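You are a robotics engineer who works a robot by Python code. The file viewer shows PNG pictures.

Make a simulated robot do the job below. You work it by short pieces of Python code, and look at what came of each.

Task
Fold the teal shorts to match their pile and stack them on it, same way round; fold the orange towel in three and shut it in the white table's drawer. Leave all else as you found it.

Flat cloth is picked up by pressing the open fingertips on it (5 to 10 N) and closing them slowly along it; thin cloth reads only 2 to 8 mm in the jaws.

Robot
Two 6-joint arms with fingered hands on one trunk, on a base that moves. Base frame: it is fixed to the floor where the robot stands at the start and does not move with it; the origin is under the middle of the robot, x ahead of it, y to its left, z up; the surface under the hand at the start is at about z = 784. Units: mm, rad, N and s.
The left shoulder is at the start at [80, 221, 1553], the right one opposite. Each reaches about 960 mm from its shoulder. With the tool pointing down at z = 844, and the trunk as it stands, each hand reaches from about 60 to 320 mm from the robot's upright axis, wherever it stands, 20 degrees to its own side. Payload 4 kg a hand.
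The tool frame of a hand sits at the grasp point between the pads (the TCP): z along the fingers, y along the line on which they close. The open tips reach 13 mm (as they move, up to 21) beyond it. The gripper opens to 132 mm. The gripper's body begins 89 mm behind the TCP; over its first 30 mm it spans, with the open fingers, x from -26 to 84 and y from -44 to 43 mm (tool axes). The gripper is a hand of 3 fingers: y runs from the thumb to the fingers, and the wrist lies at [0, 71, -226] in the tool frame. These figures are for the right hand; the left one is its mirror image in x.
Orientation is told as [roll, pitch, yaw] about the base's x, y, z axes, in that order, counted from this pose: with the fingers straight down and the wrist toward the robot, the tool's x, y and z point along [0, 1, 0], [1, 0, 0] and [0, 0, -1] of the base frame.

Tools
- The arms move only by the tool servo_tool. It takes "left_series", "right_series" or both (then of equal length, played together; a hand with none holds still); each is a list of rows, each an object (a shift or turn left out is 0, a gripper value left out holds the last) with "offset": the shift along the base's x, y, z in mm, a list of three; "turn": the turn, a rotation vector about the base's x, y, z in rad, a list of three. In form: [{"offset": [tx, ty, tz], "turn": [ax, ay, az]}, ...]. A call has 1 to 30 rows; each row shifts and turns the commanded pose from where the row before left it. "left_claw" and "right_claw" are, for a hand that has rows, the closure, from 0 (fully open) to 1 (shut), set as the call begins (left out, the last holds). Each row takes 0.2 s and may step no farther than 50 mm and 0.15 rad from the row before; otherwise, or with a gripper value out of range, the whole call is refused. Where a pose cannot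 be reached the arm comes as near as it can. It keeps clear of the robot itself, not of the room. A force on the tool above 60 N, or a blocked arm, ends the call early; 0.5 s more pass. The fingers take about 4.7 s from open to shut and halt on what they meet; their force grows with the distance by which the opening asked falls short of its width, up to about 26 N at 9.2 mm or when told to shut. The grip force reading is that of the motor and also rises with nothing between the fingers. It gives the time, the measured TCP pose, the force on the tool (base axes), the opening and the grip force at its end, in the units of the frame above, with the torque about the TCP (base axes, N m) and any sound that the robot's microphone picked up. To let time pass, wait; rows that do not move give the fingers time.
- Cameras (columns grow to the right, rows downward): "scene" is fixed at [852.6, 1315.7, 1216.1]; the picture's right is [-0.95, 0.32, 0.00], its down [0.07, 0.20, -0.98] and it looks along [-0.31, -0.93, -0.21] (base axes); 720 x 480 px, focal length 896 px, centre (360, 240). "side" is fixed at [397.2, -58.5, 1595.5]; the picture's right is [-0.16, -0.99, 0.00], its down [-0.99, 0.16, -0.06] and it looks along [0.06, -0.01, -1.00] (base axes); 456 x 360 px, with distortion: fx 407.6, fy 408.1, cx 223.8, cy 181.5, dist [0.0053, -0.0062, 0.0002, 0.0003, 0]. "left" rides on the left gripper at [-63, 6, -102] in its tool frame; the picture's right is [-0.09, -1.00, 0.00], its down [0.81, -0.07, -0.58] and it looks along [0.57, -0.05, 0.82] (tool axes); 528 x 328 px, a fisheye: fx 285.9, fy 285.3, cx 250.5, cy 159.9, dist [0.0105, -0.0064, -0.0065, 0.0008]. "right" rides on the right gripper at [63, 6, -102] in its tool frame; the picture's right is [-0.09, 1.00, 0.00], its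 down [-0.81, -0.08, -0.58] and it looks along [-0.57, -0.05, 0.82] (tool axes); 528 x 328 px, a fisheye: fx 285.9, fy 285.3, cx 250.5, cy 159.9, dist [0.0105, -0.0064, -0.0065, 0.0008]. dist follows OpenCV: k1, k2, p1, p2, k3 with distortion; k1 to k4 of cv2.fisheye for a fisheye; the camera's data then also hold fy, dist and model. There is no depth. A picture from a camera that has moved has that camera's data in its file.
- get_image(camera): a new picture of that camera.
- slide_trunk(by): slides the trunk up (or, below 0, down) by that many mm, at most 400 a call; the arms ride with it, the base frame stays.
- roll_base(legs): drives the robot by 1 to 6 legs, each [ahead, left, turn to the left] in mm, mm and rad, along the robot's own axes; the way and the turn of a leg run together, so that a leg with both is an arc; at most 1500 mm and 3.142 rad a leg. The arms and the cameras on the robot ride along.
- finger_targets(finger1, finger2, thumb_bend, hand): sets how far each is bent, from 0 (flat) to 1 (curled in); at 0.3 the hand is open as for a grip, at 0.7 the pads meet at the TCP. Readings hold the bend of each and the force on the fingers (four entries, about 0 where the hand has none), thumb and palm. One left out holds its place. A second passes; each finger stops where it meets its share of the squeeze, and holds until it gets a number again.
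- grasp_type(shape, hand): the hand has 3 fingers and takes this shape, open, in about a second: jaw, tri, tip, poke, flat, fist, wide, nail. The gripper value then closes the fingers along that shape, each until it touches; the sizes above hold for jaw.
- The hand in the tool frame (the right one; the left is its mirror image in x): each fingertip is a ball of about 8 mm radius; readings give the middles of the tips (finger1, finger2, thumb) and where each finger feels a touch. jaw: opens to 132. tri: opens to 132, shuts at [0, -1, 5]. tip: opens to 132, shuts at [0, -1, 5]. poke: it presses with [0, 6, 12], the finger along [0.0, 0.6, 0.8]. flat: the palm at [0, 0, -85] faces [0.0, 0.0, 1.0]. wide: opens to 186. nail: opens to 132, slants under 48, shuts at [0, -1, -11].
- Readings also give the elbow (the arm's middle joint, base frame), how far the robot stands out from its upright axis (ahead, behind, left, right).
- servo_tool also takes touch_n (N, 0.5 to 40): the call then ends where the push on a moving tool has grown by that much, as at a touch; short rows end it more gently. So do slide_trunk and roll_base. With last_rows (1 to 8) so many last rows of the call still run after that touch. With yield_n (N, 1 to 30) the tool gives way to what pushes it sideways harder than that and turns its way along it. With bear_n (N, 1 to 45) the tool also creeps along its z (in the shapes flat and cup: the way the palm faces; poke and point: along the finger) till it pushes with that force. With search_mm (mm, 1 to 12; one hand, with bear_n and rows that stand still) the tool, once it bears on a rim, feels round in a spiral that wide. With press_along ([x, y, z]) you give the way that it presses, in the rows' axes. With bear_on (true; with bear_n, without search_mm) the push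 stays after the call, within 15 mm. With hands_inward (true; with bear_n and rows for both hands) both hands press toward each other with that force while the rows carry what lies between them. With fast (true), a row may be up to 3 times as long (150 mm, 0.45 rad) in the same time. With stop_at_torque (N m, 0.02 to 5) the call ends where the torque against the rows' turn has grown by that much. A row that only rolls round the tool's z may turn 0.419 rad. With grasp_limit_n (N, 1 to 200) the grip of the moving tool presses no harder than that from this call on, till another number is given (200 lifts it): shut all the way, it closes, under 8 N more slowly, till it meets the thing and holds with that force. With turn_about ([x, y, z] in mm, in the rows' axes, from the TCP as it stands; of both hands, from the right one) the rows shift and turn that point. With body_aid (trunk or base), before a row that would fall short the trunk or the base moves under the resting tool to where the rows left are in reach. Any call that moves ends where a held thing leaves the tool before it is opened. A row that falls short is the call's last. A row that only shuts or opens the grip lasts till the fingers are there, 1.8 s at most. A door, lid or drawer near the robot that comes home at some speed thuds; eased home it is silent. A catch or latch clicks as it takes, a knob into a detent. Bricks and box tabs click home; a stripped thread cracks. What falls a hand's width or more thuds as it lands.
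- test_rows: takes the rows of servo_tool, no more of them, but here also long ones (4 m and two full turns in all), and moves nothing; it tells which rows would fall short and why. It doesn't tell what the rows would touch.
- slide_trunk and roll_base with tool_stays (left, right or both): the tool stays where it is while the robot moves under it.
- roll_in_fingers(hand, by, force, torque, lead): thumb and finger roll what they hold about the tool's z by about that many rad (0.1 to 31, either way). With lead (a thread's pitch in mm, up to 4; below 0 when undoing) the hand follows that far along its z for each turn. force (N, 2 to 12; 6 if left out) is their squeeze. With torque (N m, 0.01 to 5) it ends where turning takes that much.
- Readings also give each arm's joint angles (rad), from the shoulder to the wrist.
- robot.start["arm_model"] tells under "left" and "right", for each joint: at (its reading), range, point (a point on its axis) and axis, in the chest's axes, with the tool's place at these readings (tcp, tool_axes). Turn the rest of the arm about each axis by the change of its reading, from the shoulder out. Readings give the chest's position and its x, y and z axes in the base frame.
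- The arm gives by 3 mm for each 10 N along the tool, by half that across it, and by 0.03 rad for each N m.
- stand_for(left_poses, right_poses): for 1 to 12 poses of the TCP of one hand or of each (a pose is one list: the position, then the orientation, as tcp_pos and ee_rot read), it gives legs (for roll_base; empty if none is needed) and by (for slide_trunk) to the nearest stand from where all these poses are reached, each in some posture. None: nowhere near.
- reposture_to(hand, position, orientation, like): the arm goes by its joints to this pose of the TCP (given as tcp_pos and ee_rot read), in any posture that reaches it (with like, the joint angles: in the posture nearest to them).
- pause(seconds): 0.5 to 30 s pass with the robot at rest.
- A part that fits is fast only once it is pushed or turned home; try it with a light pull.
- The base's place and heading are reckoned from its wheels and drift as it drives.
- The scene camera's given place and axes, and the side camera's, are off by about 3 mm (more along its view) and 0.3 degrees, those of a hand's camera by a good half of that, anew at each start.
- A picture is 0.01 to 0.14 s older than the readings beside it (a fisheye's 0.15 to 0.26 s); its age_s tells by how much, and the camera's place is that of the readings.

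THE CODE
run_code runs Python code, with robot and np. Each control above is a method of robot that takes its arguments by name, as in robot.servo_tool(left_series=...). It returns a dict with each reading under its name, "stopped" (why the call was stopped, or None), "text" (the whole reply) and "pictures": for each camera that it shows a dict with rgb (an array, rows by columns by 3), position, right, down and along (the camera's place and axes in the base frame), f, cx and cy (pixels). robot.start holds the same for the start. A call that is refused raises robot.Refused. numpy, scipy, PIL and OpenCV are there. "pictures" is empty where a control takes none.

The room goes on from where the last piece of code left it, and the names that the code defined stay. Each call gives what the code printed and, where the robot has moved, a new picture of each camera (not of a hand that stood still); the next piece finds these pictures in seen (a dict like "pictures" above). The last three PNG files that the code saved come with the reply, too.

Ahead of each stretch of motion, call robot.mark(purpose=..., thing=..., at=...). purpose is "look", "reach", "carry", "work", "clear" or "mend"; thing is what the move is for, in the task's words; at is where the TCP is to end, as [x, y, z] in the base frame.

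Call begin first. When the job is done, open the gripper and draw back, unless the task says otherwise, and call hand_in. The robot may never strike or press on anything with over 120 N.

Request:
begin()

```text
The code runs in /workdir/runs/start0.
time: 0.0
left_tcp_pos: [543.9, 158.8, 884.4]
left_ee_rot: [0.0, 0.0, 0.002]
left_force: [0.0, 0.0, 0.0]
left_moment: [0.0, 0.0, 0.0]
left_opening: 132.0
left_grip_force: 0.0
left_shape: jaw
left_bend: [0.3, 0.3, 0.3]
left_finger forces: [0.0, 0.0, 0.1, 0.0, 0.0, 0.0]
left_fingertips: [[-12.2, 73.9, 4.9], [12.1, 73.9, 4.9], [0.0, -74.9, 3.8]]
left_joint angles: [-0.115, 0.524, 0.0, 0.74, 0.08, -1.955, 0.12]
left_elbow: [299.0, 195.0, 1248.0]
right_tcp_pos: [532.9, -192.8, 884.7]
right_ee_rot: [0.002, 0.0, 0.0]
right_force: [0.0, 0.0, 0.0]
right_moment: [0.0, 0.0, 0.0]
right_opening: 132.0
right_grip_force: 0.0
right_shape: jaw
right_bend: [0.3, 0.3, 0.3]
right_finger forces: [0.0, 0.0, 0.1, 0.0, 0.1, 0.0]
right_fingertips: [[12.4, 73.7, 4.6], [-11.9, 73.8, 5.2], [0.1, -74.6, 4.3]]
right_joint angles: [-0.054, 0.461, 0.0, 0.845, 0.038, -2.0, 0.058]
right_elbow: [281.0, -210.0, 1234.0]
trunk travel left (down, up): [-806.0, 34.0]
robot x, y, heading: [-3.0, 1.0, -0.002]
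stands out: [670.0, 290.0, 300.0, 300.0]
chest position: [4.8, -0.2, 1557.1]
chest axes: [[1.0, 0.0, -0.0031], [0.0, 1.0, 0.0001], [0.0031, -0.0001, 1.0]]
at 0 s; pictures: scene, right, left, side
```

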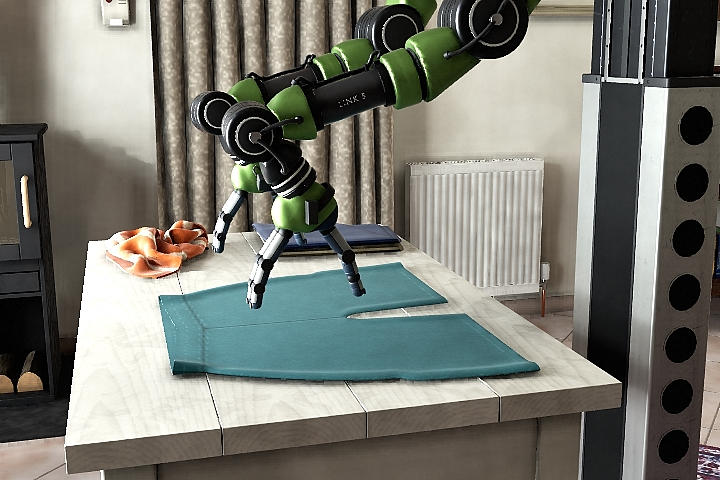

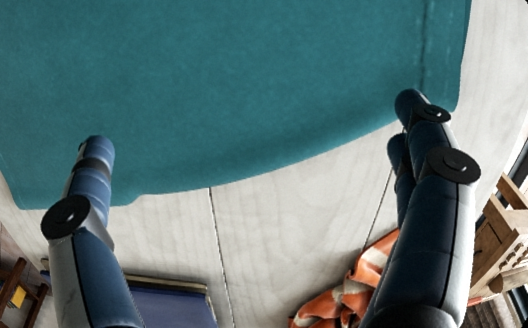

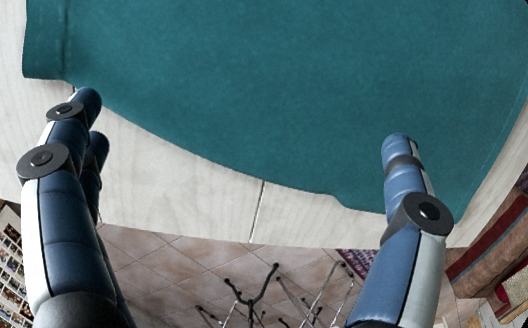

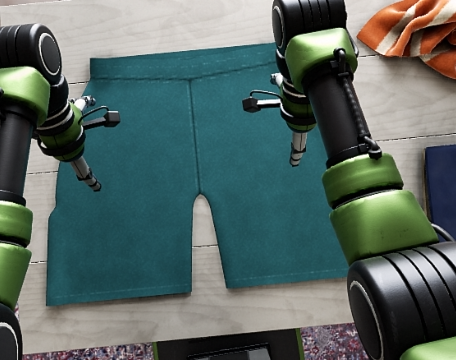

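```python
import numpy as np, cv2
from PIL import Image
print(robot.start.keys())
P=robot.start['pictures']
for k,v in P.items():
    print(k,{a:(b if a!='rgb' else b.shape) for a,b in v.items()})
def save(name,rgb,s=2,box=None):
    im=Image.fromarray(np.asarray(rgb).astype(np.uint8))
    if box: im=im.crop(box)
    im=im.resize((int(im.width*s),int(im.height*s)),Image.LANCZOS); im.save(name)
save('scene.png',P['scene']['rgb'],2)
save('side.png',P['side']['rgb'],3)
save('pile.png',P['scene']['rgb'],5,(200,190,440,290))
print(robot.start['arm_model'])
```

```text
dict_keys(['stopped', 'text', 'time', 'left_tcp_pos', 'left_ee_rot', 'left_force', 'left_moment', 'left_opening', 'left_grip_force', 'left_shape', 'left_bend', 'left_finger forces', 'left_fingertips', 'left_joint angles', 'left_elbow', 'right_tcp_pos', 'right_ee_rot', 'right_force', 'right_moment', 'right_opening', 'right_grip_force', 'right_shape', 'right_bend', 'right_finger forces', 'right_fingertips', 'right_joint angles', 'right_elbow', 'trunk travel left (down, up)', 'robot x, y, heading', 'stands out', 'chest position', 'chest axes', 'pictures', 'arm_model'])
scene {'position': array([ 852.6, 1315.7, 1216.1]), 'right': array([-0.9478,  0.319 ,  0.    ]), 'down': array([ 0.0681,  0.2022, -0.977 ]), 'along': array([-0.3116, -0.9259, -0.2134]), 'f': 895.7, 'cx': 360.0, 'cy': 240.0, 'age_s': 0.064, 'rgb': (480, 720, 3)}
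right {'position': array([ 538.7, -129.7,  987.6]), 'right': array([ 9.958e-01, -9.210e-02, -2.000e-04]), 'down': array([-0.0753, -0.8147,  0.575 ]), 'along': array([-0.0531, -0.5725, -0.8182]), 'f': 285.9, 'cx': 250.5, 'cy': 159.9, 'fy': 285.3, 'dist': array([ 0.0105, -0.0064, -0.0065,  0.0008]), 'model': 'fisheye', 'age_s': 0.226, 'rgb': (328, 528, 3)}
left {'position': array([549.1,  96.1, 986.8]), 'right': array([-9.955e-01, -9.440e-02,  6.000e-04]), 'down': array([-0.0769,  0.8149,  0.5744]), 'along': array([-0.0547,  0.5718, -0.8185]), 'f': 285.9, 'cx': 250.5, 'cy': 159.9, 'fy': 285.3, 'dist': array([ 0.0105, -0.0064, -0.0065,  0.0008]), 'model': 'fisheye', 'age_s': 0.182, 'rgb': (328, 528, 3)}
side {'position': array([ 397.2,  -58.5, 1595.5]), 'right': array([-0.1581, -0.9874,  0.    ]), 'down': array([-0.9858,  0.1578, -0.0575]), 'along': array([ 0.0568, -0.0091, -0.9983]), 'f': 407.6, 'cx': 223.8, 'cy': 181.5, 'fy': 408.1, 'dist': array([ 0.0053, -0.0062,  0.0002,  0.0003,  0.    ]), 'model': 'radial', 'age_s': 0.051, 'rgb': (360, 456, 3)}
{'left': {'at': [-0.11589, 0.5236, 0.0, 0.74002, 0.08081, -1.95494, 0.12008], 'range': [[-1.8675, 1.8675], [-1.15192, 2.16421], [0.0, 0.0], [0.03491, 2.56563], [-2.86234, 2.86234], [-2.00713, 2.00713], [-3.00197, 3.00197]], 'point': [[74.9, 221.0, 100.0], [75.2, 221.0, -3.6], [131.4, 214.5, -100.9], [295.0, 195.5, -308.7], [387.5, 184.7, -377.7], [607.9, 159.1, -447.3], [563.2, 159.0, -501.2]], 'axis': [[-0.0031, 0.0001, 1.0], [-0.1156, -0.9933, -0.0003], [0.0, 0.0, 0.0], [-0.1156, -0.9933, -0.0003], [-0.9477, 0.1103, 0.2994], [-0.0913, -0.9929, 0.0767], [0.6386, 0.0007, 0.7695]], 'slides': [False, False, False, False, False, False, False], 'tcp': [538.4, 159.0, -673.3], 'tool_axes': [[-0.001, 1.0, -0.0002], [1.0, 0.001, 0.0054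], [0.0054, -0.0002, -1.0]]}, 'right': {'at': [-0.05358, 0.46129, 0.0, 0.84474, 0.03857, -2.00067, 0.0569], 'range': [[-1.8675, 1.8675], [-1.15192, 2.16421], [0.0, 0.0], [0.03491, 2.56563], [-2.86234, 2.86234], [-2.00713, 2.00713], [-3.00197, 3.00197]], 'point': [[74.9, -220.7, 100.0], [75.2, -220.7, -3.6], [125.5, -218.0, -104.2], [276.8, -209.9, -321.9], [372.5, -204.8, -386.9], [596.9, -192.8, -447.0], [552.2, -192.7, -500.9]], 'axis': [[0.0031, -0.0001, -1.0], [0.0536, -0.9986, 0.0003], [0.0, 0.0, 0.0], [0.0536, -0.9986, 0.0003], [0.9646, 0.0517, -0.2587], [0.0436, -0.9984, -0.0371], [-0.6385, 0.0007, -0.7696]], 'slides': [False, False, False, False, False, False, False], 'tcp': [527.4, -192.6, -673.0], 'tool_axes': [[0.0001, 1.0, 0.0008], [1.0, -0.0001, 0.0055], [0.0055, 0.0008, -1.0]]}}
at 0 s; pictures: scene.png, side.png, pile.png
```

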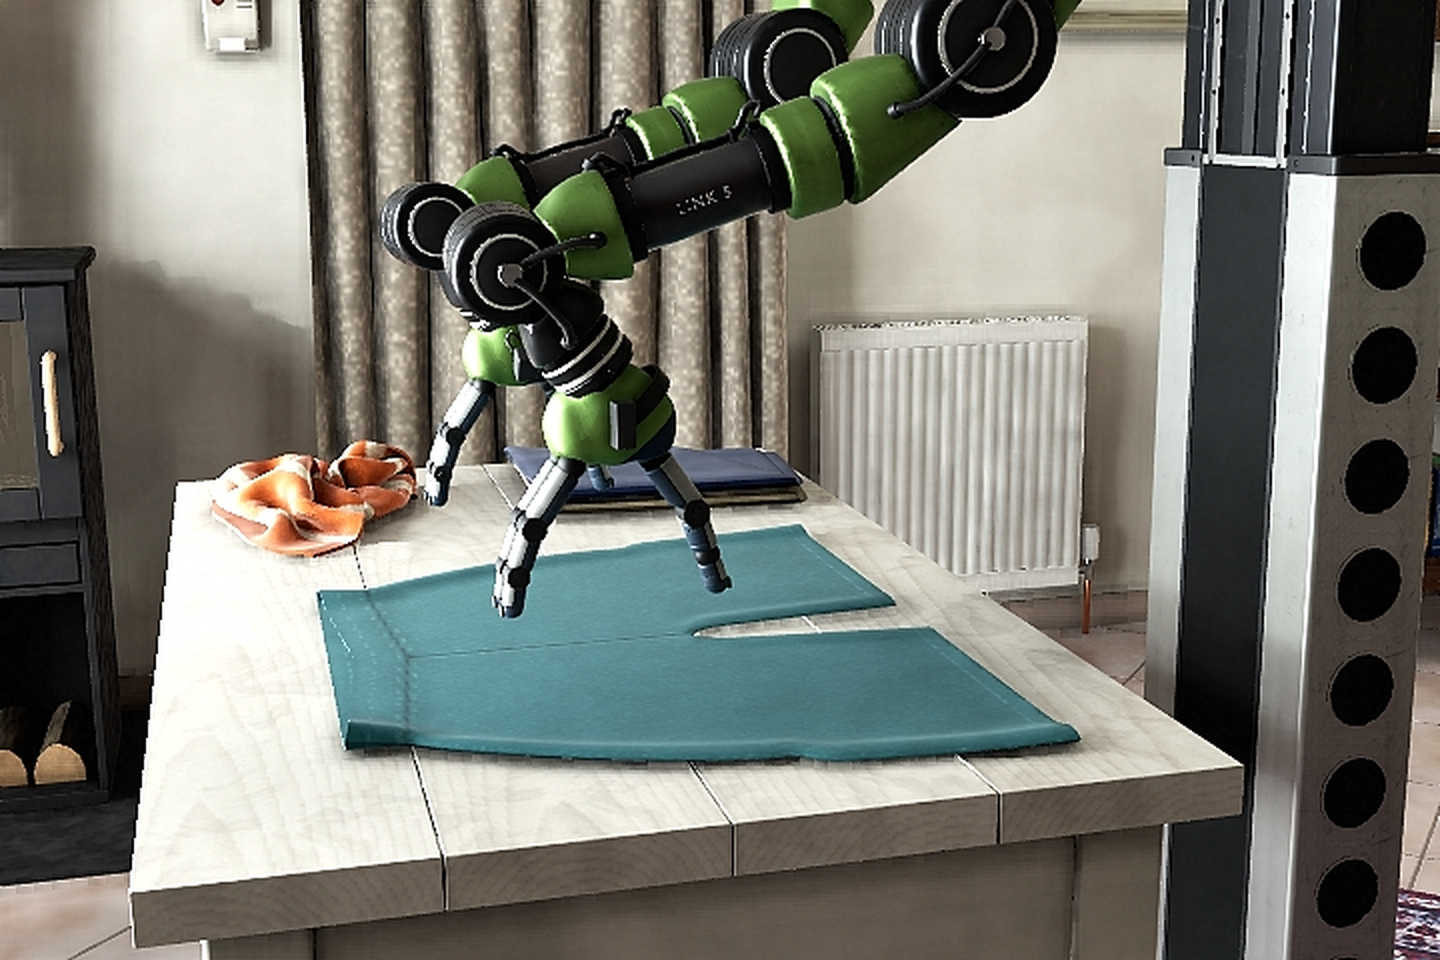

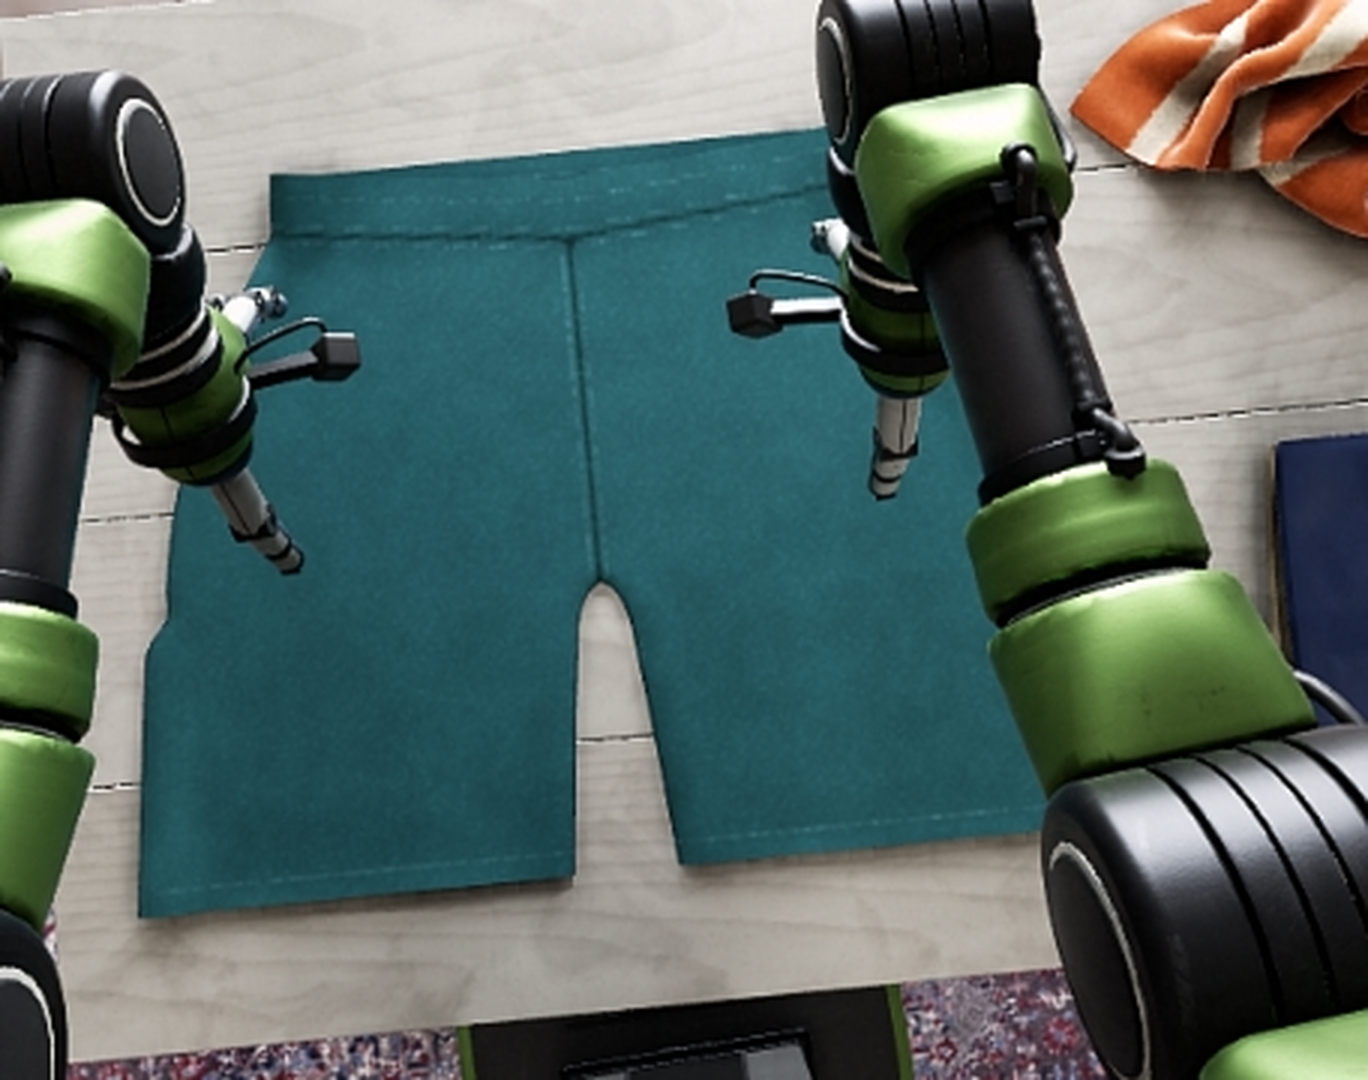

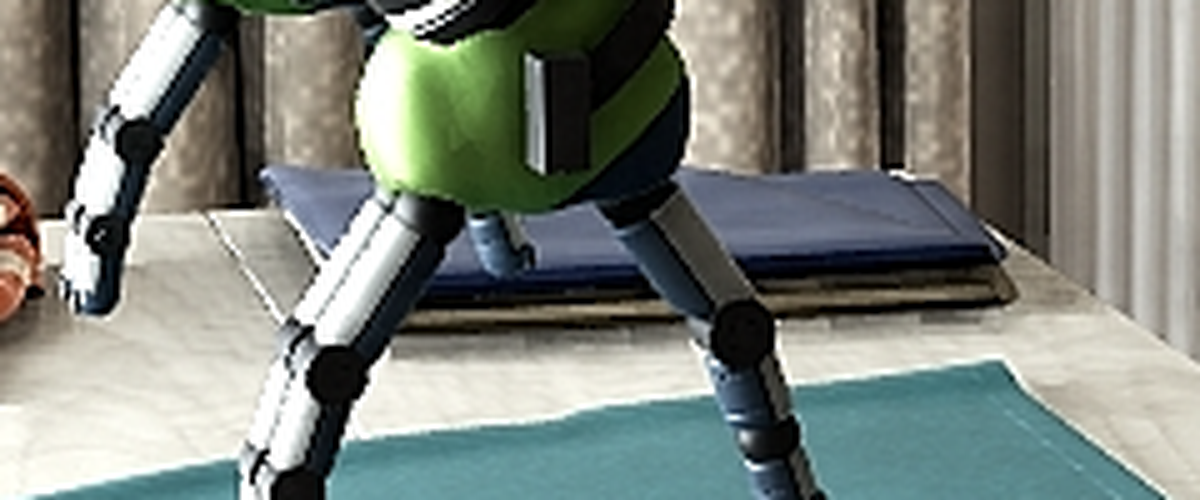

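```python
def proj(c,X):
    X=np.asarray(X,float); d=X-c['position']
    x=d@c['right']; y=d@c['down']; z=d@c['along']
    fx=c['f']; fy=c.get('fy',fx)
    if c.get('model')=='fisheye':
        r=np.hypot(x,y); th=np.arctan2(r,z); k=c['dist']
        td=th*(1+k[0]*th**2+k[1]*th**4+k[2]*th**6+k[3]*th**8)
        s=td/np.maximum(r,1e-9); u=x*s; v=y*s
        bad=th>1.35
    else:
        u=x/z; v=y/z; bad=z<=0
        if 'dist' in c:
            k1,k2,p1,p2,k3=c['dist']; r2=u*u+v*v; g=1+k1*r2+k2*r2**2+k3*r2**3
            u,v=u*g+2*p1*u*v+p2*(r2+2*u*u), v*g+p1*(r2+2*v*v)+2*p2*u*v
            bad=bad|(r2>1.2)
    U=np.where(bad,-1e4,fx*u+c['cx']); V=np.where(bad,-1e4,fy*v+c['cy'])
    return np.stack([U,V],-1)
def ray(c,u,v):
    fx=c['f']; fy=c.get('fy',fx); a=(u-c['cx'])/fx; b=(v-c['cy'])/fy
    if c.get('model')=='fisheye':
        td=np.hypot(a,b); th=td; k=c['dist']
        for i in range(20): th=td/(1+k[0]*th**2+k[1]*th**4+k[2]*th**6+k[3]*th**8)
        s=np.sin(th)/max(td,1e-9); d=np.array([a*s,b*s,np.cos(th)])
    else:
        x,y=a,b
        if 'dist' in c:
            k1,k2,p1,p2,k3=c['dist']
            for i in range(20):
                r2=x*x+y*y; g=1+k1*r2+k2*r2**2+k3*r2**3
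                x,y=(a-2*p1*x*y-p2*(r2+2*x*x))/g,(b-p1*(r2+2*y*y)-2*p2*x*y)/g
        d=np.array([x,y,1.])
    D=d[0]*c['right']+d[1]*c['down']+d[2]*c['along']
    return D/np.linalg.norm(D)
def onz(c,u,v,z=784):
    D=ray(c,u,v); return c['position']+D*(z-c['position'][2])/D[2]
def tri(obs):
    A=np.zeros((3,3)); b=np.zeros(3)
    for c,u,v in obs:
        D=ray(c,u,v); M=np.eye(3)-np.outer(D,D); A+=M; b+=M@c['position']
    return np.linalg.solve(A,b)
def ortho(c,name,z=786,xr=(100,900),yr=(-950,450),s=1.0,grid=100,gamma=1.0,pts=None):
    xs=np.arange(xr[1],xr[0],-1/s); ys=np.arange(yr[1],yr[0],-1/s)
    Xg,Yg=np.meshgrid(xs,ys,indexing='ij')
    uv=proj(c,np.stack([Xg,Yg,np.full_like(Xg,z)],-1)).astype(np.float32)
    im=cv2.remap(np.ascontiguousarray(c['rgb']).astype(np.uint8),uv[...,0],uv[...,1],cv2.INTER_CUBIC)
    if gamma!=1: im=(255*(im/255.)**gamma).astype(np.uint8)
    ov=im.copy()
    if grid:
        for x in range(int(np.ceil(xr[0]/grid))*grid,int(xr[1])+1,grid):
            r=int((xr[1]-x)*s); cv2.line(ov,(0,r),(im.shape[1],r),(255,255,0),1)
        for y in range(int(np.ceil(yr[0]/grid))*grid,int(yr[1])+1,grid):
            q=int((yr[1]-y)*s); cv2.line(ov,(q,0),(q,im.shape[0]),(255,255,0),1)
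        im=cv2.addWeighted(im,0.7,ov,0.3,0)
        for x in range(int(np.ceil(xr[0]/grid))*grid,int(xr[1])+1,grid):
            cv2.putText(im,str(x),(2,int((xr[1]-x)*s)-2),0,0.45,(255,0,0),1)
        for y in range(int(np.ceil(yr[0]/grid))*grid,int(yr[1])+1,grid):
            cv2.putText(im,str(y),(int((yr[1]-y)*s)+2,12),0,0.45,(255,0,0),1)
    if pts is not None:
        for p in pts: cv2.circle(im,(int((yr[1]-p[1])*s),int((xr[1]-p[0])*s)),4,(255,0,255),1)
    Image.fromarray(im).save(name); return im
ortho(P['side'],'o_side.png'); ortho(P['scene'],'o_scene.png'); ortho(P['right'],'o_right.png',z=805,gamma=0.7)
```

```text
at 0 s; pictures: o_side.png, o_scene.png, o_right.png
```

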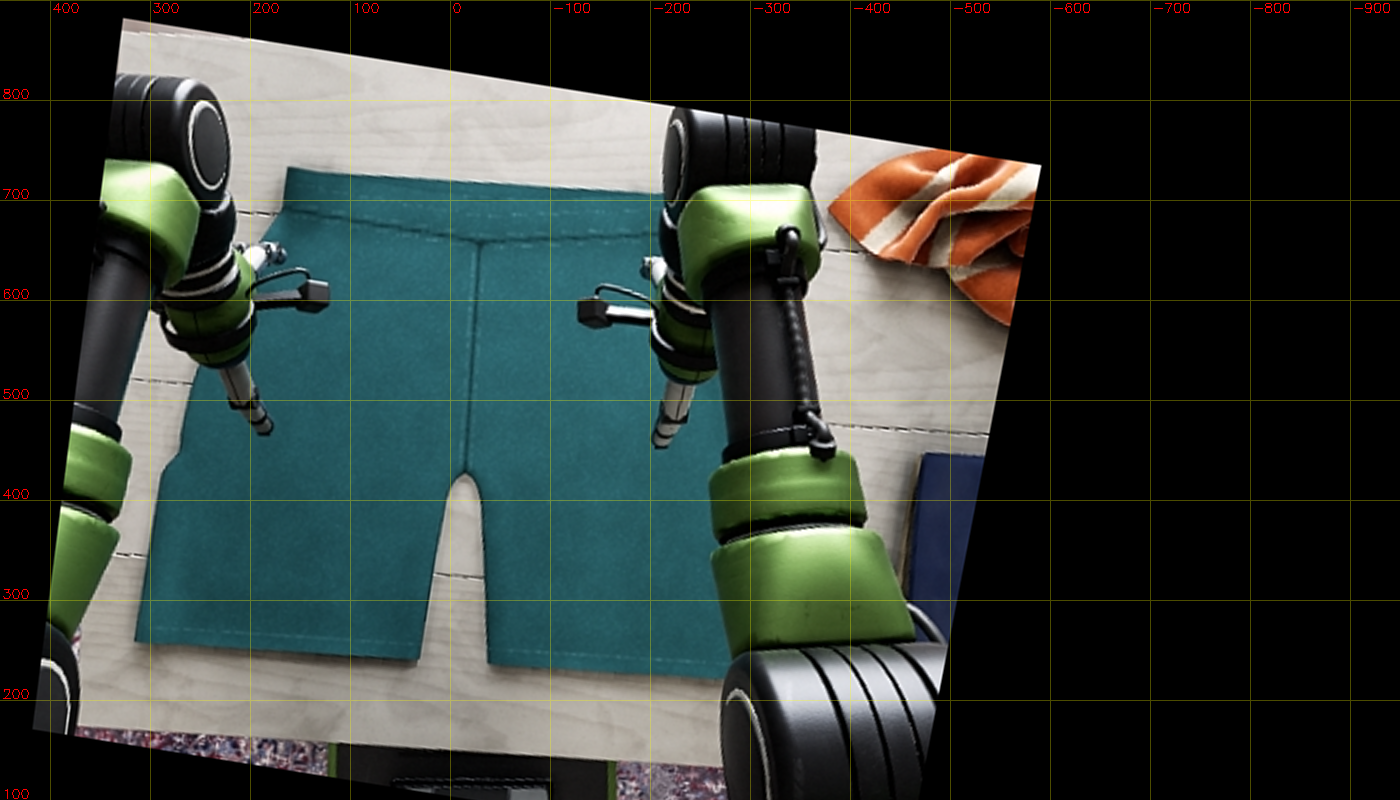

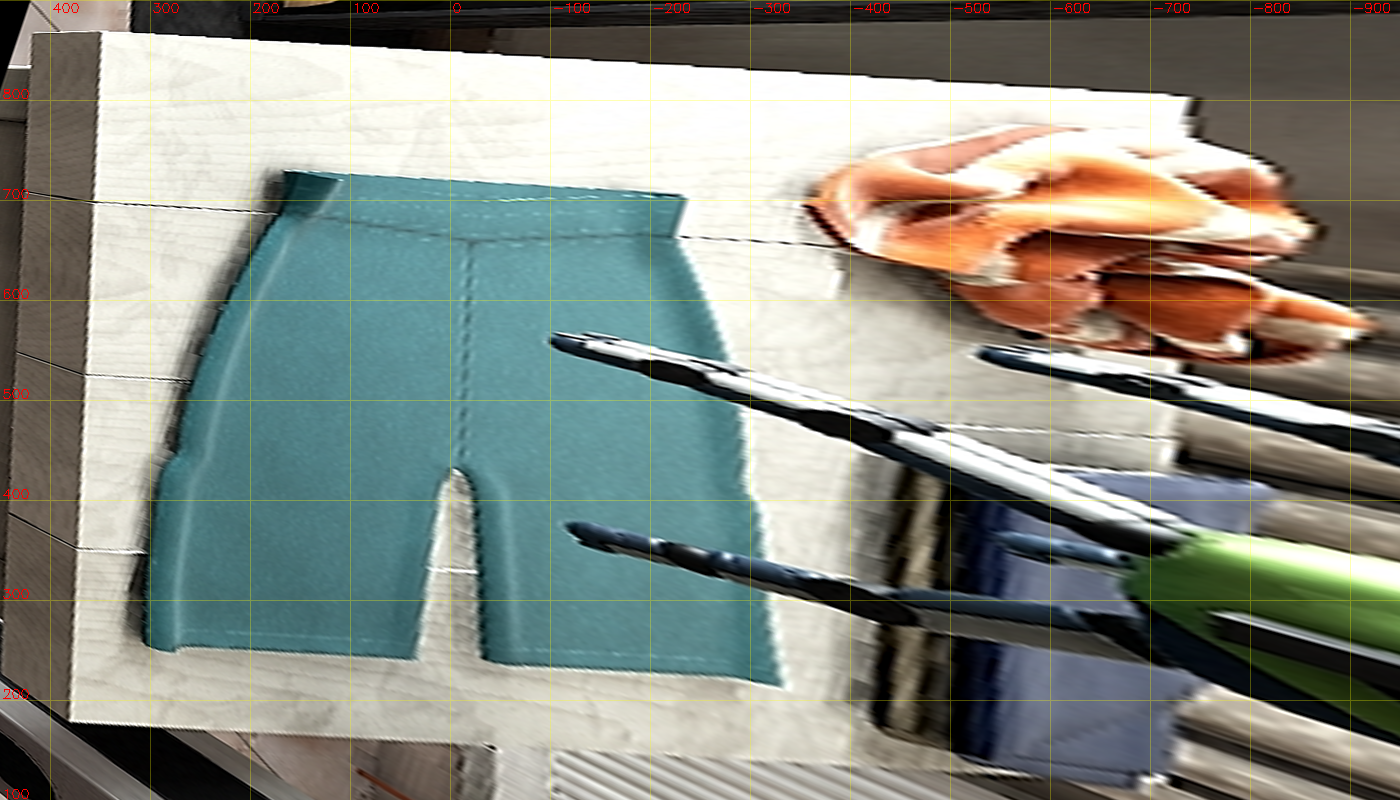

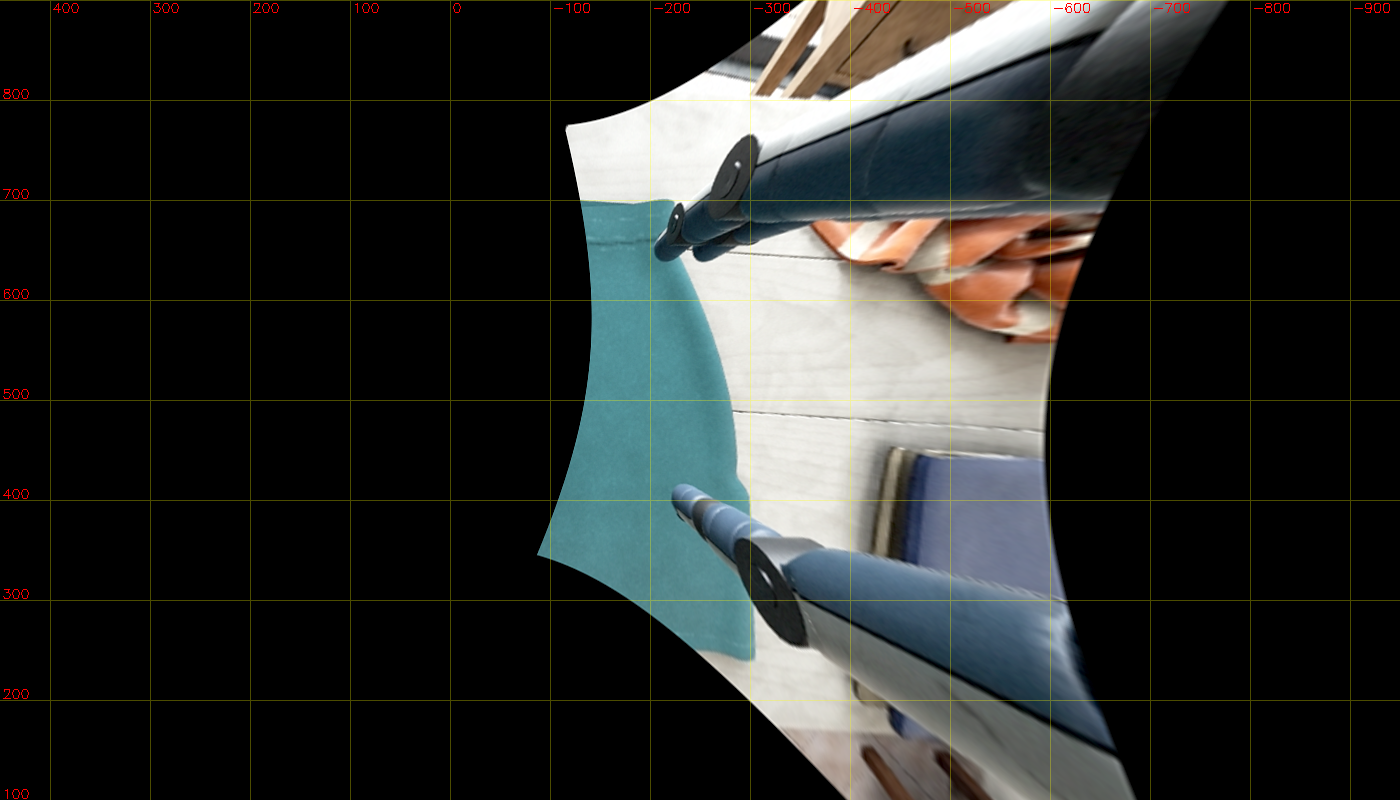

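```python
save('l.png',P['left']['rgb'],2.5); save('r.png',P['right']['rgb'],2.5)
ims=[robot.get_image(camera='scene')['pictures']['scene']['rgb'].astype(float) for i in range(6)]
m=np.mean(ims,0); m=255*(m/255)**0.7
save('pile.png',m,9,(245,210,415,270))
```

```text
at 0 s; pictures: l.png, r.png, pile.png
```

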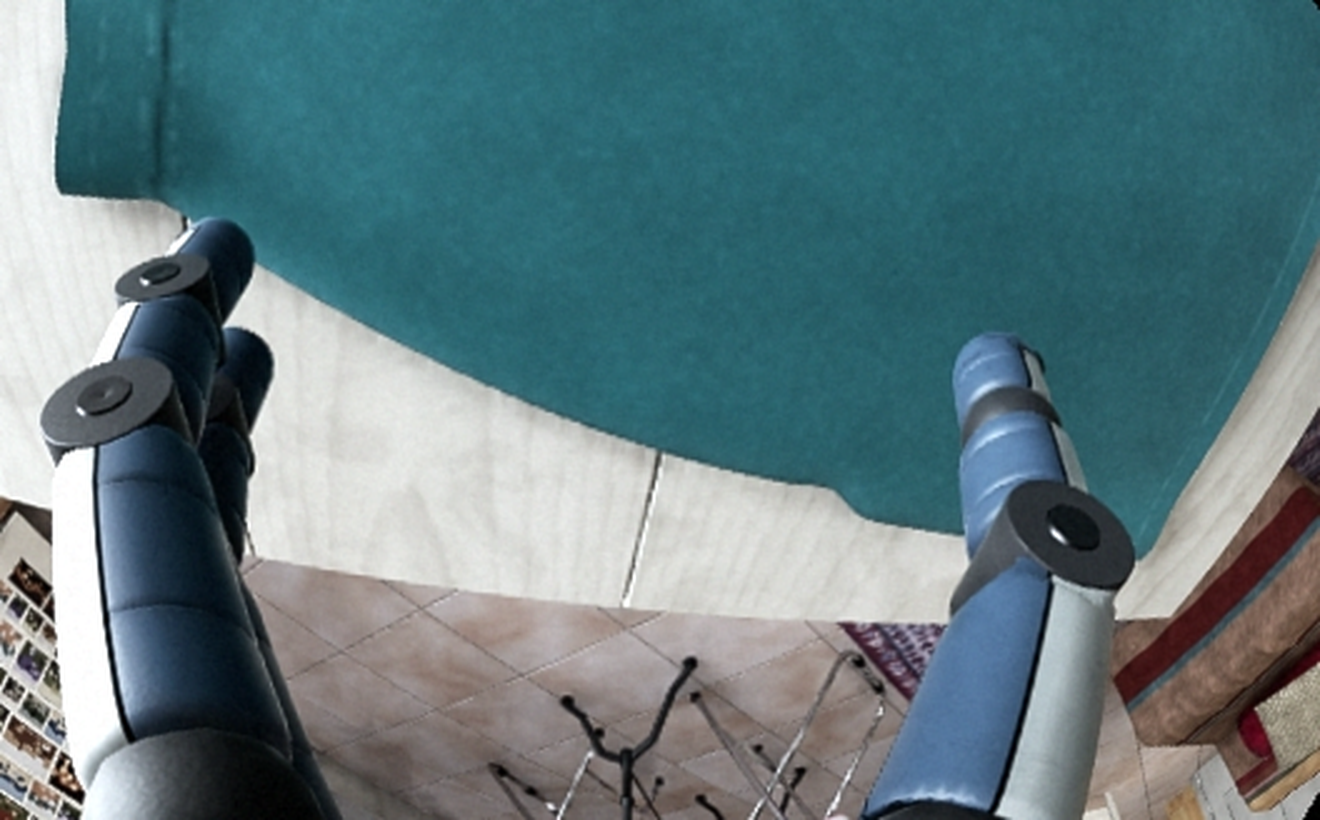

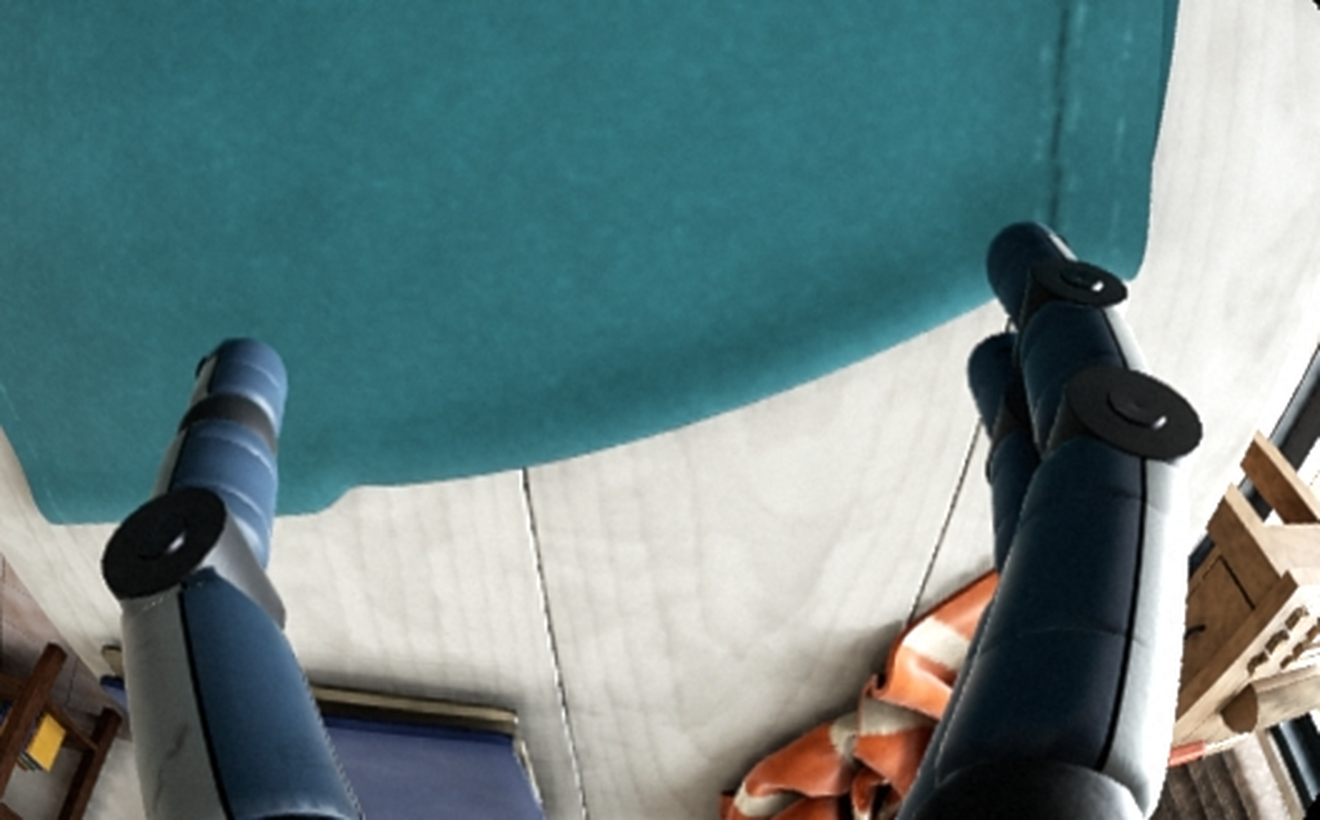

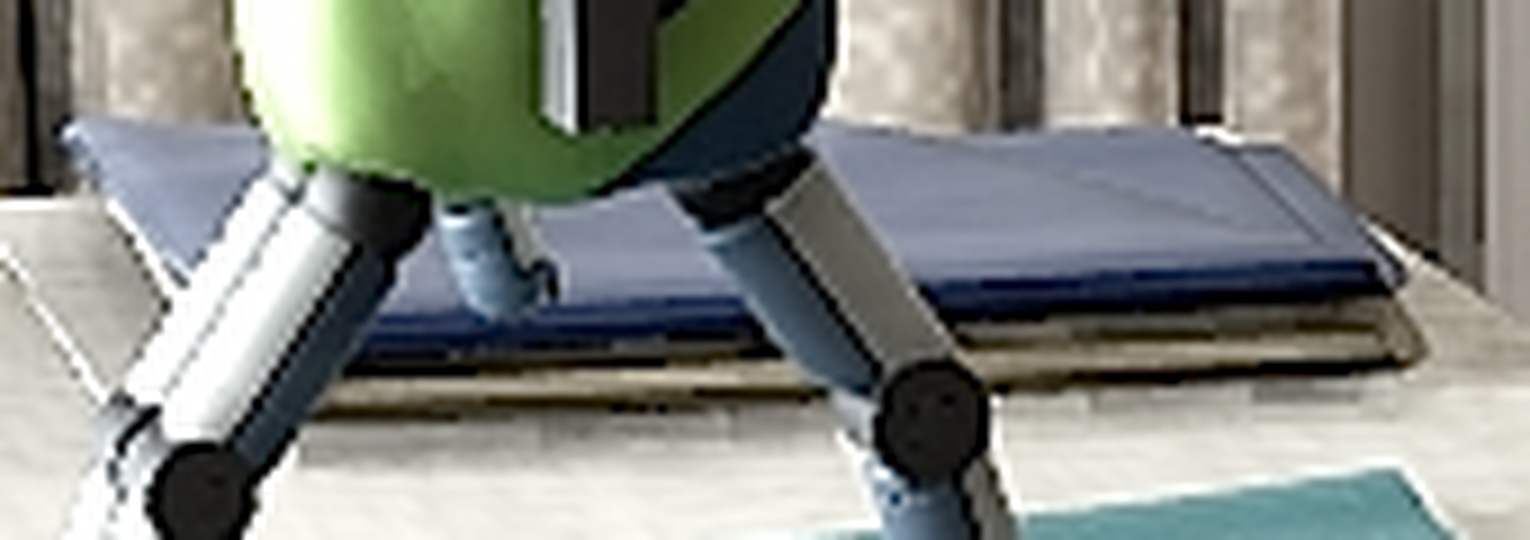

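```python
from scipy.spatial.transform import Rotation as Rot
from scipy.optimize import least_squares
AM=robot.start['arm_model']
R0=np.array([[0,1,0],[1,0,0],[0,0,-1.]]).T
def rpy2R(r): return Rot.from_euler('xyz',r).as_matrix()@R0
def R2rpy(R): return Rot.from_matrix(R@R0.T).as_euler('xyz')
def fk_chest(h,q,full=False):
    m=AM[h]; R=np.eye(3); t=np.zeros(3); pts=[]
    for i in range(7):
        a=np.array(m['axis'][i]); p=np.array(m['point'][i]); pts.append(R@p+t)
        if np.linalg.norm(a)<0.5: continue
        Ri=Rot.from_rotvec(a/np.linalg.norm(a)*(q[i]-m['at'][i])).as_matrix()
        t=t+R@(p-Ri@p); R=R@Ri
    T=np.array(m['tool_axes']).T
    if full: return R@np.array(m['tcp'])+t, R@T, pts
    return R@np.array(m['tcp'])+t, R@T
st=robot.start
def chest(s): return np.array(s['chest position']), np.array(s['chest axes']).T
for h in ('left','right'):
    p,R=fk_chest(h,st[h+'_joint angles']); c,C=chest(st); print(c+C@p, R2rpy(C@R), st[h+'_tcp_pos'])
IDX=[0,1,3,4,5,6]
def ik(h,p,R,q0,cp=None,yaw=0.,lim=True):
    if cp is None: cp=chest(st)[0]
    C=Rot.from_euler('z',yaw).as_matrix()
    pc=C.T@(np.array(p)-cp); Rc=C.T@R
    rg=np.array(AM[h]['range'])[IDX]
    def f(x):
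        q=np.zeros(7); q[IDX]=x; a,B=fk_chest(h,q)
        return np.r_[(a-pc),300*Rot.from_matrix(B@Rc.T).as_rotvec()]
    x0=np.clip(np.array(q0)[IDX],rg[:,0]+1e-4,rg[:,1]-1e-4)
    r=least_squares(f,x0,bounds=(rg[:,0],rg[:,1]) if lim else (-np.inf,np.inf),max_nfev=60)
    q=np.zeros(7); q[IDX]=r.x
    return q,np.linalg.norm(r.fun)
np.set_printoptions(precision=2,suppress=True,linewidth=160)
for tz in (0,-100,-200,-300):
  for yaw in (0,1.57,-1.57,3.14):
    row=[]
    for x in (200,300,400,500,600,700,800):
        q0=np.array(st['right_joint angles'])
        best=None
        for y_ in np.linspace(0,yaw,5):
            q0,e=ik('right',[x,-200,790],rpy2R([0,0,y_]),q0,cp=chest(st)[0]+[0,0,tz])
        row.append('%d:%s'%(x,'ok(%.2f,%.2f,%.2f)'%(q0[4],q0[5],q0[6]) if e<1 else 'X%.0f'%e))
    print(tz,yaw,*row)
```

```text
[541.43366359 159.4323945  882.32604303] [ 0.00057729 -0.00270775  0.00157767] [543.9, 158.8, 884.4]
[ 530.15662306 -192.7751737   882.33103019] [-0.00032621 -0.00306831 -0.00039954] [532.9, -192.8, 884.7]
0 0 200:ok(0.07,-1.84,0.10) 300:ok(0.05,-1.89,0.07) 400:ok(0.04,-1.85,0.05) 500:X6 600:X64 700:X127 800:X194
0 1.57 200:ok(-0.53,-1.58,-0.79) 300:ok(-0.63,-1.51,-1.02) 400:ok(-0.67,-1.45,-1.12) 500:ok(-0.70,-1.34,-1.11) 600:X28 700:X90 800:X157
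0 -1.57 200:ok(0.64,-1.43,0.96) 300:ok(0.69,-1.40,1.14) 400:ok(0.70,-1.38,1.21) 500:ok(0.72,-1.30,1.18) 600:X25 700:X88 800:X155
0 3.14 200:ok(-0.71,-0.41,-2.15) 300:ok(-0.22,-0.42,-2.83) 400:ok(-0.12,-0.49,-2.97) 500:X74 600:X16 700:X45 800:X115
-100 0 200:X23 300:X43 400:X46 500:X20 600:X12 700:X78 800:X147
-100 1.57 200:ok(-0.55,-1.81,-0.92) 300:ok(-0.64,-1.74,-1.19) 400:ok(-0.67,-1.70,-1.31) 500:ok(-0.68,-1.63,-1.34) 600:X27 700:X36 800:X106
-100 -1.57 200:ok(0.63,-1.64,1.12) 300:ok(0.68,-1.62,1.32) 400:ok(0.69,-1.62,1.41) 500:ok(0.69,-1.57,1.42) 600:ok(0.70,-1.45,1.34) 700:X33 800:X103
-100 3.14 200:ok(-0.47,-0.60,-2.42) 300:ok(-0.14,-0.68,-2.92) 400:X2 500:X7 600:X10 700:X14 800:X57
-200 0 200:X73 300:X102 400:X116 500:X99 600:X30 700:X38 800:X110
-200 1.57 200:X4 300:ok(-0.70,-1.96,-1.38) 400:ok(-0.72,-1.92,-1.50) 500:ok(-0.71,-1.86,-1.53) 600:ok(-0.70,-1.75,-1.49) 700:X5 800:X65
-200 -1.57 200:ok(0.66,-1.85,1.28) 300:ok(0.71,-1.84,1.51) 400:ok(0.72,-1.84,1.60) 500:ok(0.71,-1.80,1.61) 600:ok(0.70,-1.70,1.56) 700:X8 800:X62
-200 3.14 200:ok(-0.36,-0.81,-2.56) 300:ok(-0.11,-0.95,-2.97) 400:X6 500:X13 600:X16 700:X64 800:X12
-300 0 200:X114 300:X154 400:X176 500:X140 600:X64 700:X8 800:X83
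-300 1.57 200:X38 300:X37 400:X31 500:X180 600:X110 700:X38 800:X34
-300 -1.57 200:X12 300:X14 400:X13 500:X185 600:X115 700:X42 800:X31
-300 3.14 200:X34 300:ok(-0.10,-1.26,-3.00) 400:X12 500:X248 600:X175 700:X101 800:X25
at 0 s; pictures: none, as the robot has not moved
```

```python
def camat(h,p,R):
    sg=1 if h=='right' else -1
    c=dict(P[h]); c.pop('rgb')
    Rs=rpy2R(st[h+'_ee_rot']); 
    c['position']=np.array(p)+R@Rs.T@(P[h]['position']-np.array(st[h+'_tcp_pos']))
    for k in ('right','down','along'): c[k]=R@Rs.T@P[h][k]
    return c
S=dict(st)
def upd(r):
    for k,v in r.items():
        if k not in('pictures','text'): S[k]=v
    return r
def pose(h): return np.array(S[h+'_tcp_pos'],float), rpy2R(S[h+'_ee_rot'])
def rows_from(p0,R0_,ps,Rs):
    rows=[]
    for p,R in zip(ps,Rs):
        rows.append({'offset':[float(a) for a in (p-p0)],'turn':[float(a) for a in Rot.from_matrix(R@R0_.T).as_rotvec()]}); p0,R0_=p,R
    return rows
def interp(p0,Ra,p1,Rb,n):
    rv=Rot.from_matrix(Rb@Ra.T).as_rotvec()
    ts=np.arange(1,n+1)/n
    return [p0+(np.array(p1)-p0)*t for t in ts],[Rot.from_rotvec(rv*t).as_matrix()@Ra for t in ts]
def nsteps(p0,Ra,p1,Rb,v=40,w=0.13):
    return max(1,int(np.ceil(max(np.linalg.norm(np.array(p1)-p0)/v,np.linalg.norm(Rot.from_matrix(Rb@Ra.T).as_rotvec())/w))))
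pile=np.array([[185,-430,815],[445,-460,815],[444,-676,815],[169,-574,815]])
for p,r in [([330,-480,960],[0.2,0,-0.3]),([330,-500,980],[0.25,-0.1,-0.2]),([300,-480,980],[0.2,-0.2,-0.1]),([280,-480,980],[0.2,-0.3,0]),([330,-480,1000],[0.2,-0.25,-0.3])]:
    R=rpy2R(r); q,e=ik('right',p,R,st['right_joint angles'])
    c=camat('right',p,R); print(p,r,q,round(e,1),c['position'],proj(c,pile).round().tolist())
```

```text
[330, -480, 960] [0.2, 0, -0.3] [ 0.86  0.11  0.    1.39 -0.23 -2.01 -0.72] 88.1 [ 347.84 -441.95 1073.3 ] [[102.0, 102.0], [362.0, 25.0], [403.0, 211.0], [155.0, 219.0]]
[330, -500, 980] [0.25, -0.1, -0.2] [ 0.92  0.11  0.    1.48 -0.25 -2.01 -0.92] 79.7 [ 331.51 -463.67 1095.24] [[85.0, 78.0], [336.0, 26.0], [368.0, 207.0], [124.0, 202.0]]
[300, -480, 980] [0.2, -0.2, -0.1] [ 0.94 -0.05  0.    1.74 -0.28 -2.01 -1.04] 53.0 [ 287.41 -436.9  1092.2 ] [[95.0, 70.0], [351.0, 44.0], [359.0, 211.0], [126.0, 201.0]]
[280, -480, 980] [0.2, -0.3, 0] [ 1.01 -0.08  0.    1.82 -0.27 -2.01 -1.2 ] 28.3 [ 252.06 -438.37 1089.96] [[97.0, 57.0], [349.0, 56.0], [343.0, 217.0], [116.0, 197.0]]
[330, -480, 1000] [0.2, -0.25, -0.3] [ 0.92 -0.06  0.    1.78 -0.13 -2.01 -0.76] 68.4 [ 320.89 -433.61 1111.21] [[70.0, 109.0], [300.0, 28.0], [347.0, 185.0], [125.0, 218.0]]
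at 0 s; pictures: none, as the robot has not moved
```

```python
def chk(h,ps,Rs,q0=None,cp=None,yaw=0.):
    q=np.array(S[h+'_joint angles'] if q0 is None else q0); out=[]
    if cp is None: cp=np.array(S['chest position'])
    for p,R in zip(ps,Rs):
        q,e=ik(h,p,R,q,cp,yaw); out.append((q,e))
    return out
for p,r in [([200,-530,960],[0,0.1,1.45]),([200,-530,960],[0,0,1.2]),([230,-520,980],[0,0.25,1.3]),([220,-480,960],[0,0.1,0.9]),([430,-520,960],[0,-0.1,-1.5])]:
    R=rpy2R(r); p0,Ra=pose('right'); ps,Rs=interp(p0,Ra,np.array(p,float),R,14)
    o=chk('right',ps,Rs); c=camat('right',p,R)
    print(p,r,o[-1][0],[round(e) for q,e in o],c['position'],c['along'],proj(c,pile).round().tolist())
```

```text
[200, -530, 960] [0, 0.1, 1.45] [ 1.03 -0.35  0.    2.   -0.54 -1.04 -2.35] [16, 29, 35, 33, 25, 10, 0, 0, 0, 0, 0, 0, 0, 0] [ 139.09 -506.46 1061.68] [ 0.55 -0.2  -0.81] [[378.0, 25.0], [351.0, 233.0], [199.0, 243.0], [210.0, 31.0]]
[200, -530, 960] [0, 0, 1.2] [ 1.04 -0.26  0.    1.96 -0.56 -1.27 -2.18] [16, 29, 35, 35, 28, 17, 1, 0, 0, 0, 0, 0, 0, 0] [ 143.1  -501.65 1062.77] [ 0.52 -0.26 -0.82] [[348.0, -3.0], [381.0, 207.0], [236.0, 256.0], [190.0, 49.0]]
[230, -520, 980] [0, 0.25, 1.3] [ 0.78 -0.34  0.    2.   -0.86 -1.23 -1.96] [17, 32, 42, 46, 42, 33, 18, 0, 0, 0, 0, 0, 0, 0] [ 177.31 -473.15 1078.14] [ 0.49 -0.4  -0.78] [[377.0, -21.0], [385.0, 208.0], [233.0, 223.0], [219.0, 7.0]]
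[220, -480, 960] [0, 0.1, 0.9] [ 0.76 -0.3   0.    1.96 -0.8  -1.57 -1.7 ] [16, 30, 40, 46, 46, 42, 34, 23, 8, 0, 0, 0, 0, 0] [ 180.38 -428.09 1061.68] [ 0.37 -0.46 -0.81] [[283.0, -12.0], [403.0, 192.0], [269.0, 260.0], [160.0, 83.0]]
[430, -520, 960] [0, -0.1, -1.5] [ 0.77  0.31  0.    1.29  0.43 -2.01  0.85] [7, 14, 20, 25, 29, 31, 32, 32, 32, 30, 28, 24, 20, 15] [ 492.83 -511.04 1062.84] [-0.57 -0.07 -0.82] [[179.0, 246.0], [164.0, 47.0], [394.0, 46.0], [282.0, 245.0]]
at 0 s; pictures: none, as the robot has not moved
```

```python
def heading(): return S['robot x, y, heading'][2]
def fk(h,q):
    p,R=fk_chest(h,q); c,C=chest(S); return c+C@p, C@R
def jpath(h,p1,R1,n=None,seed=None,ease=True,v=42,w=0.135):
    p0,Ra=pose(h); q0=np.array(S[h+'_joint angles'])
    cp=np.array(S['chest position'])
    if seed is None:
        ps,Rs=interp(p0,Ra,np.array(p1,float),R1,8); q1,e=chk(h,ps,Rs,yaw=heading())[-1]
    else: q1,e=ik(h,p1,R1,seed,cp,heading())
    if e>1: print('IK err',h,e,q1)
    a0,A0=fk(h,q0); a1,A1=fk(h,q1)
    d0=p0-a0; d1=np.array(p1)-a1; r0=Rot.from_matrix(Ra@A0.T).as_rotvec(); r1=Rot.from_matrix(R1@A1.T).as_rotvec()
    def make(n):
        ps=[];Rs=[]
        for t in np.arange(1,n+1)/n:
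            a,A=fk(h,q0+(q1-q0)*t); ps.append(a+d0*(1-t)+d1*t); Rs.append(Rot.from_rotvec(r0*(1-t)+r1*t).as_matrix()@A)
        return ps,Rs
    if n: return make(n)
    for n in range(1,60):
        ps,Rs=make(n); rows=rows_from(p0,Ra,ps,Rs)
        if max(np.linalg.norm(r['offset']) for r in rows)<v and max(np.linalg.norm(r['turn']) for r in rows)<w: break
    return ps,Rs
def brief(r,hs=('left','right')):
    print('t',r.get('time'),'stopped:',r.get('stopped'))
    for h in hs:
        print(h,r[h+'_tcp_pos'],r[h+'_ee_rot'],'F',r[h+'_force'],'open',r[h+'_opening'],'grip',r[h+'_grip_force'],'q',r[h+'_joint angles'])
    print('chest',r['chest position'],'base',r['robot x, y, heading'])
    t=r['text'].split('\n'); 
    ex=[l for l in t if not l.startswith(('left_','right_','time','chest','robot x','stands out','trunk travel'))]
    if ex: print(' | '.join(ex)[:900])
ps,Rs=jpath('right',[190,-535,960],rpy2R([0,0.08,1.45]))
print(np.array(ps).round())
rows=rows_from(*pose('right'),ps,Rs)
print(robot.test_rows(right_series=rows)['text'])
```

```text
[[ 538. -216.  878.]
 [ 541. -239.  873.]
 [ 540. -263.  871.]
 [ 537. -287.  870.]
 [ 529. -311.  871.]
 [ 519. -334.  872.]
 [ 505. -357.  875.]
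 [ 488. -379.  878.]
 [ 468. -400.  882.]
 [ 445. -420.  886.]
 [ 420. -439.  891.]
 [ 392. -457.  897.]
 [ 362. -474.  903.]
 [ 331. -489.  911.]
 [ 297. -503.  920.]
 [ 263. -516.  931.]
 [ 227. -526.  944.]
 [ 190. -535.  960.]]
every row is in reach
right fingertips at the last pose, as now bent (base frame): [[186.0, -461.0, 949.0], [210.0, -464.0, 949.0], [180.0, -610.0, 961.0]]
at 0 s; pictures: scene, side
```

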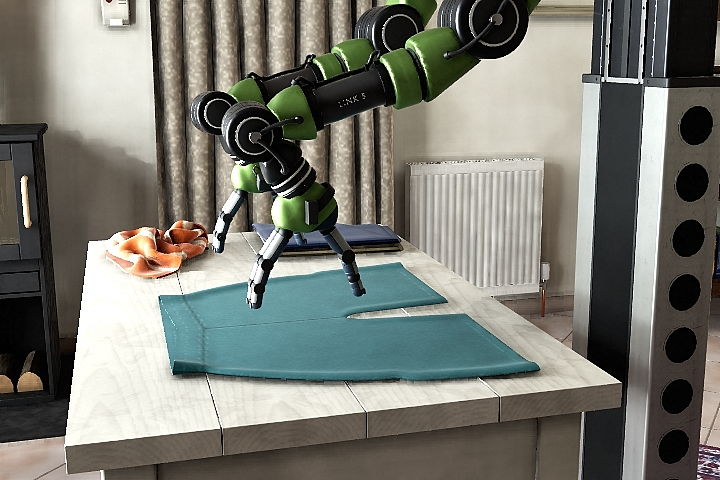

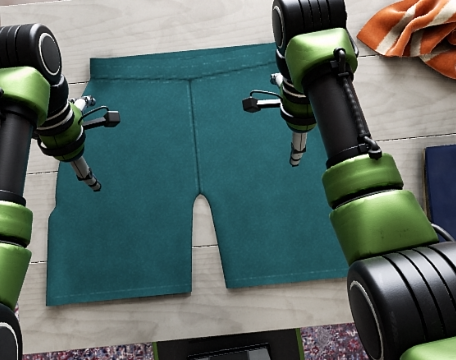

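```python
robot.mark(purpose='look',thing='pile of shorts',at=[190,-535,960])
r=upd(robot.servo_tool(right_series=rows)); brief(r)
def avg(cam,n=4):
    cs=[robot.get_image(camera=cam)['pictures'][cam] for i in range(n)]
    c=dict(cs[-1]); c['rgb']=np.mean([k['rgb'] for k in cs],0).round().astype(np.uint8); return c
def gam(a,g): return (255*(np.asarray(a)/255.)**g).astype(np.uint8)
c1=avg('right'); save('r.png',gam(c1['rgb'],0.7),3)
ortho(c1,'o.png',z=812,xr=(80,560),yr=(-780,-320),s=2.2,gamma=0.6,grid=50)
sd1=avg('side'); ortho(sd1,'o_side.png',yr=(-650,400),s=1.3)
```

```text
t 4.8 stopped: None
left [543.4, 158.7, 884.5] [0.0, 0.002, 0.002] F [0.4, 0.1, 0.3] open 132.0 grip 0.1 q [-0.115, 0.531, 0.0, 0.724, 0.08, -1.95, 0.119]
right [189.1, -534.9, 959.2] [0.002, 0.079, 1.447] F [-0.1, -0.1, 0.4] open 132.0 grip 0.0 q [1.089, -0.339, 0.0, 1.986, -0.485, -1.023, -2.416]
chest [2.8, -0.5, 1557.1] base [-3.0, 1.0, -0.002]
right joints allow a turn about the tool's z of: [1.396, -0.349]
at 5 s; pictures: scene, right, side, r.png, o.png, o_side.png
```

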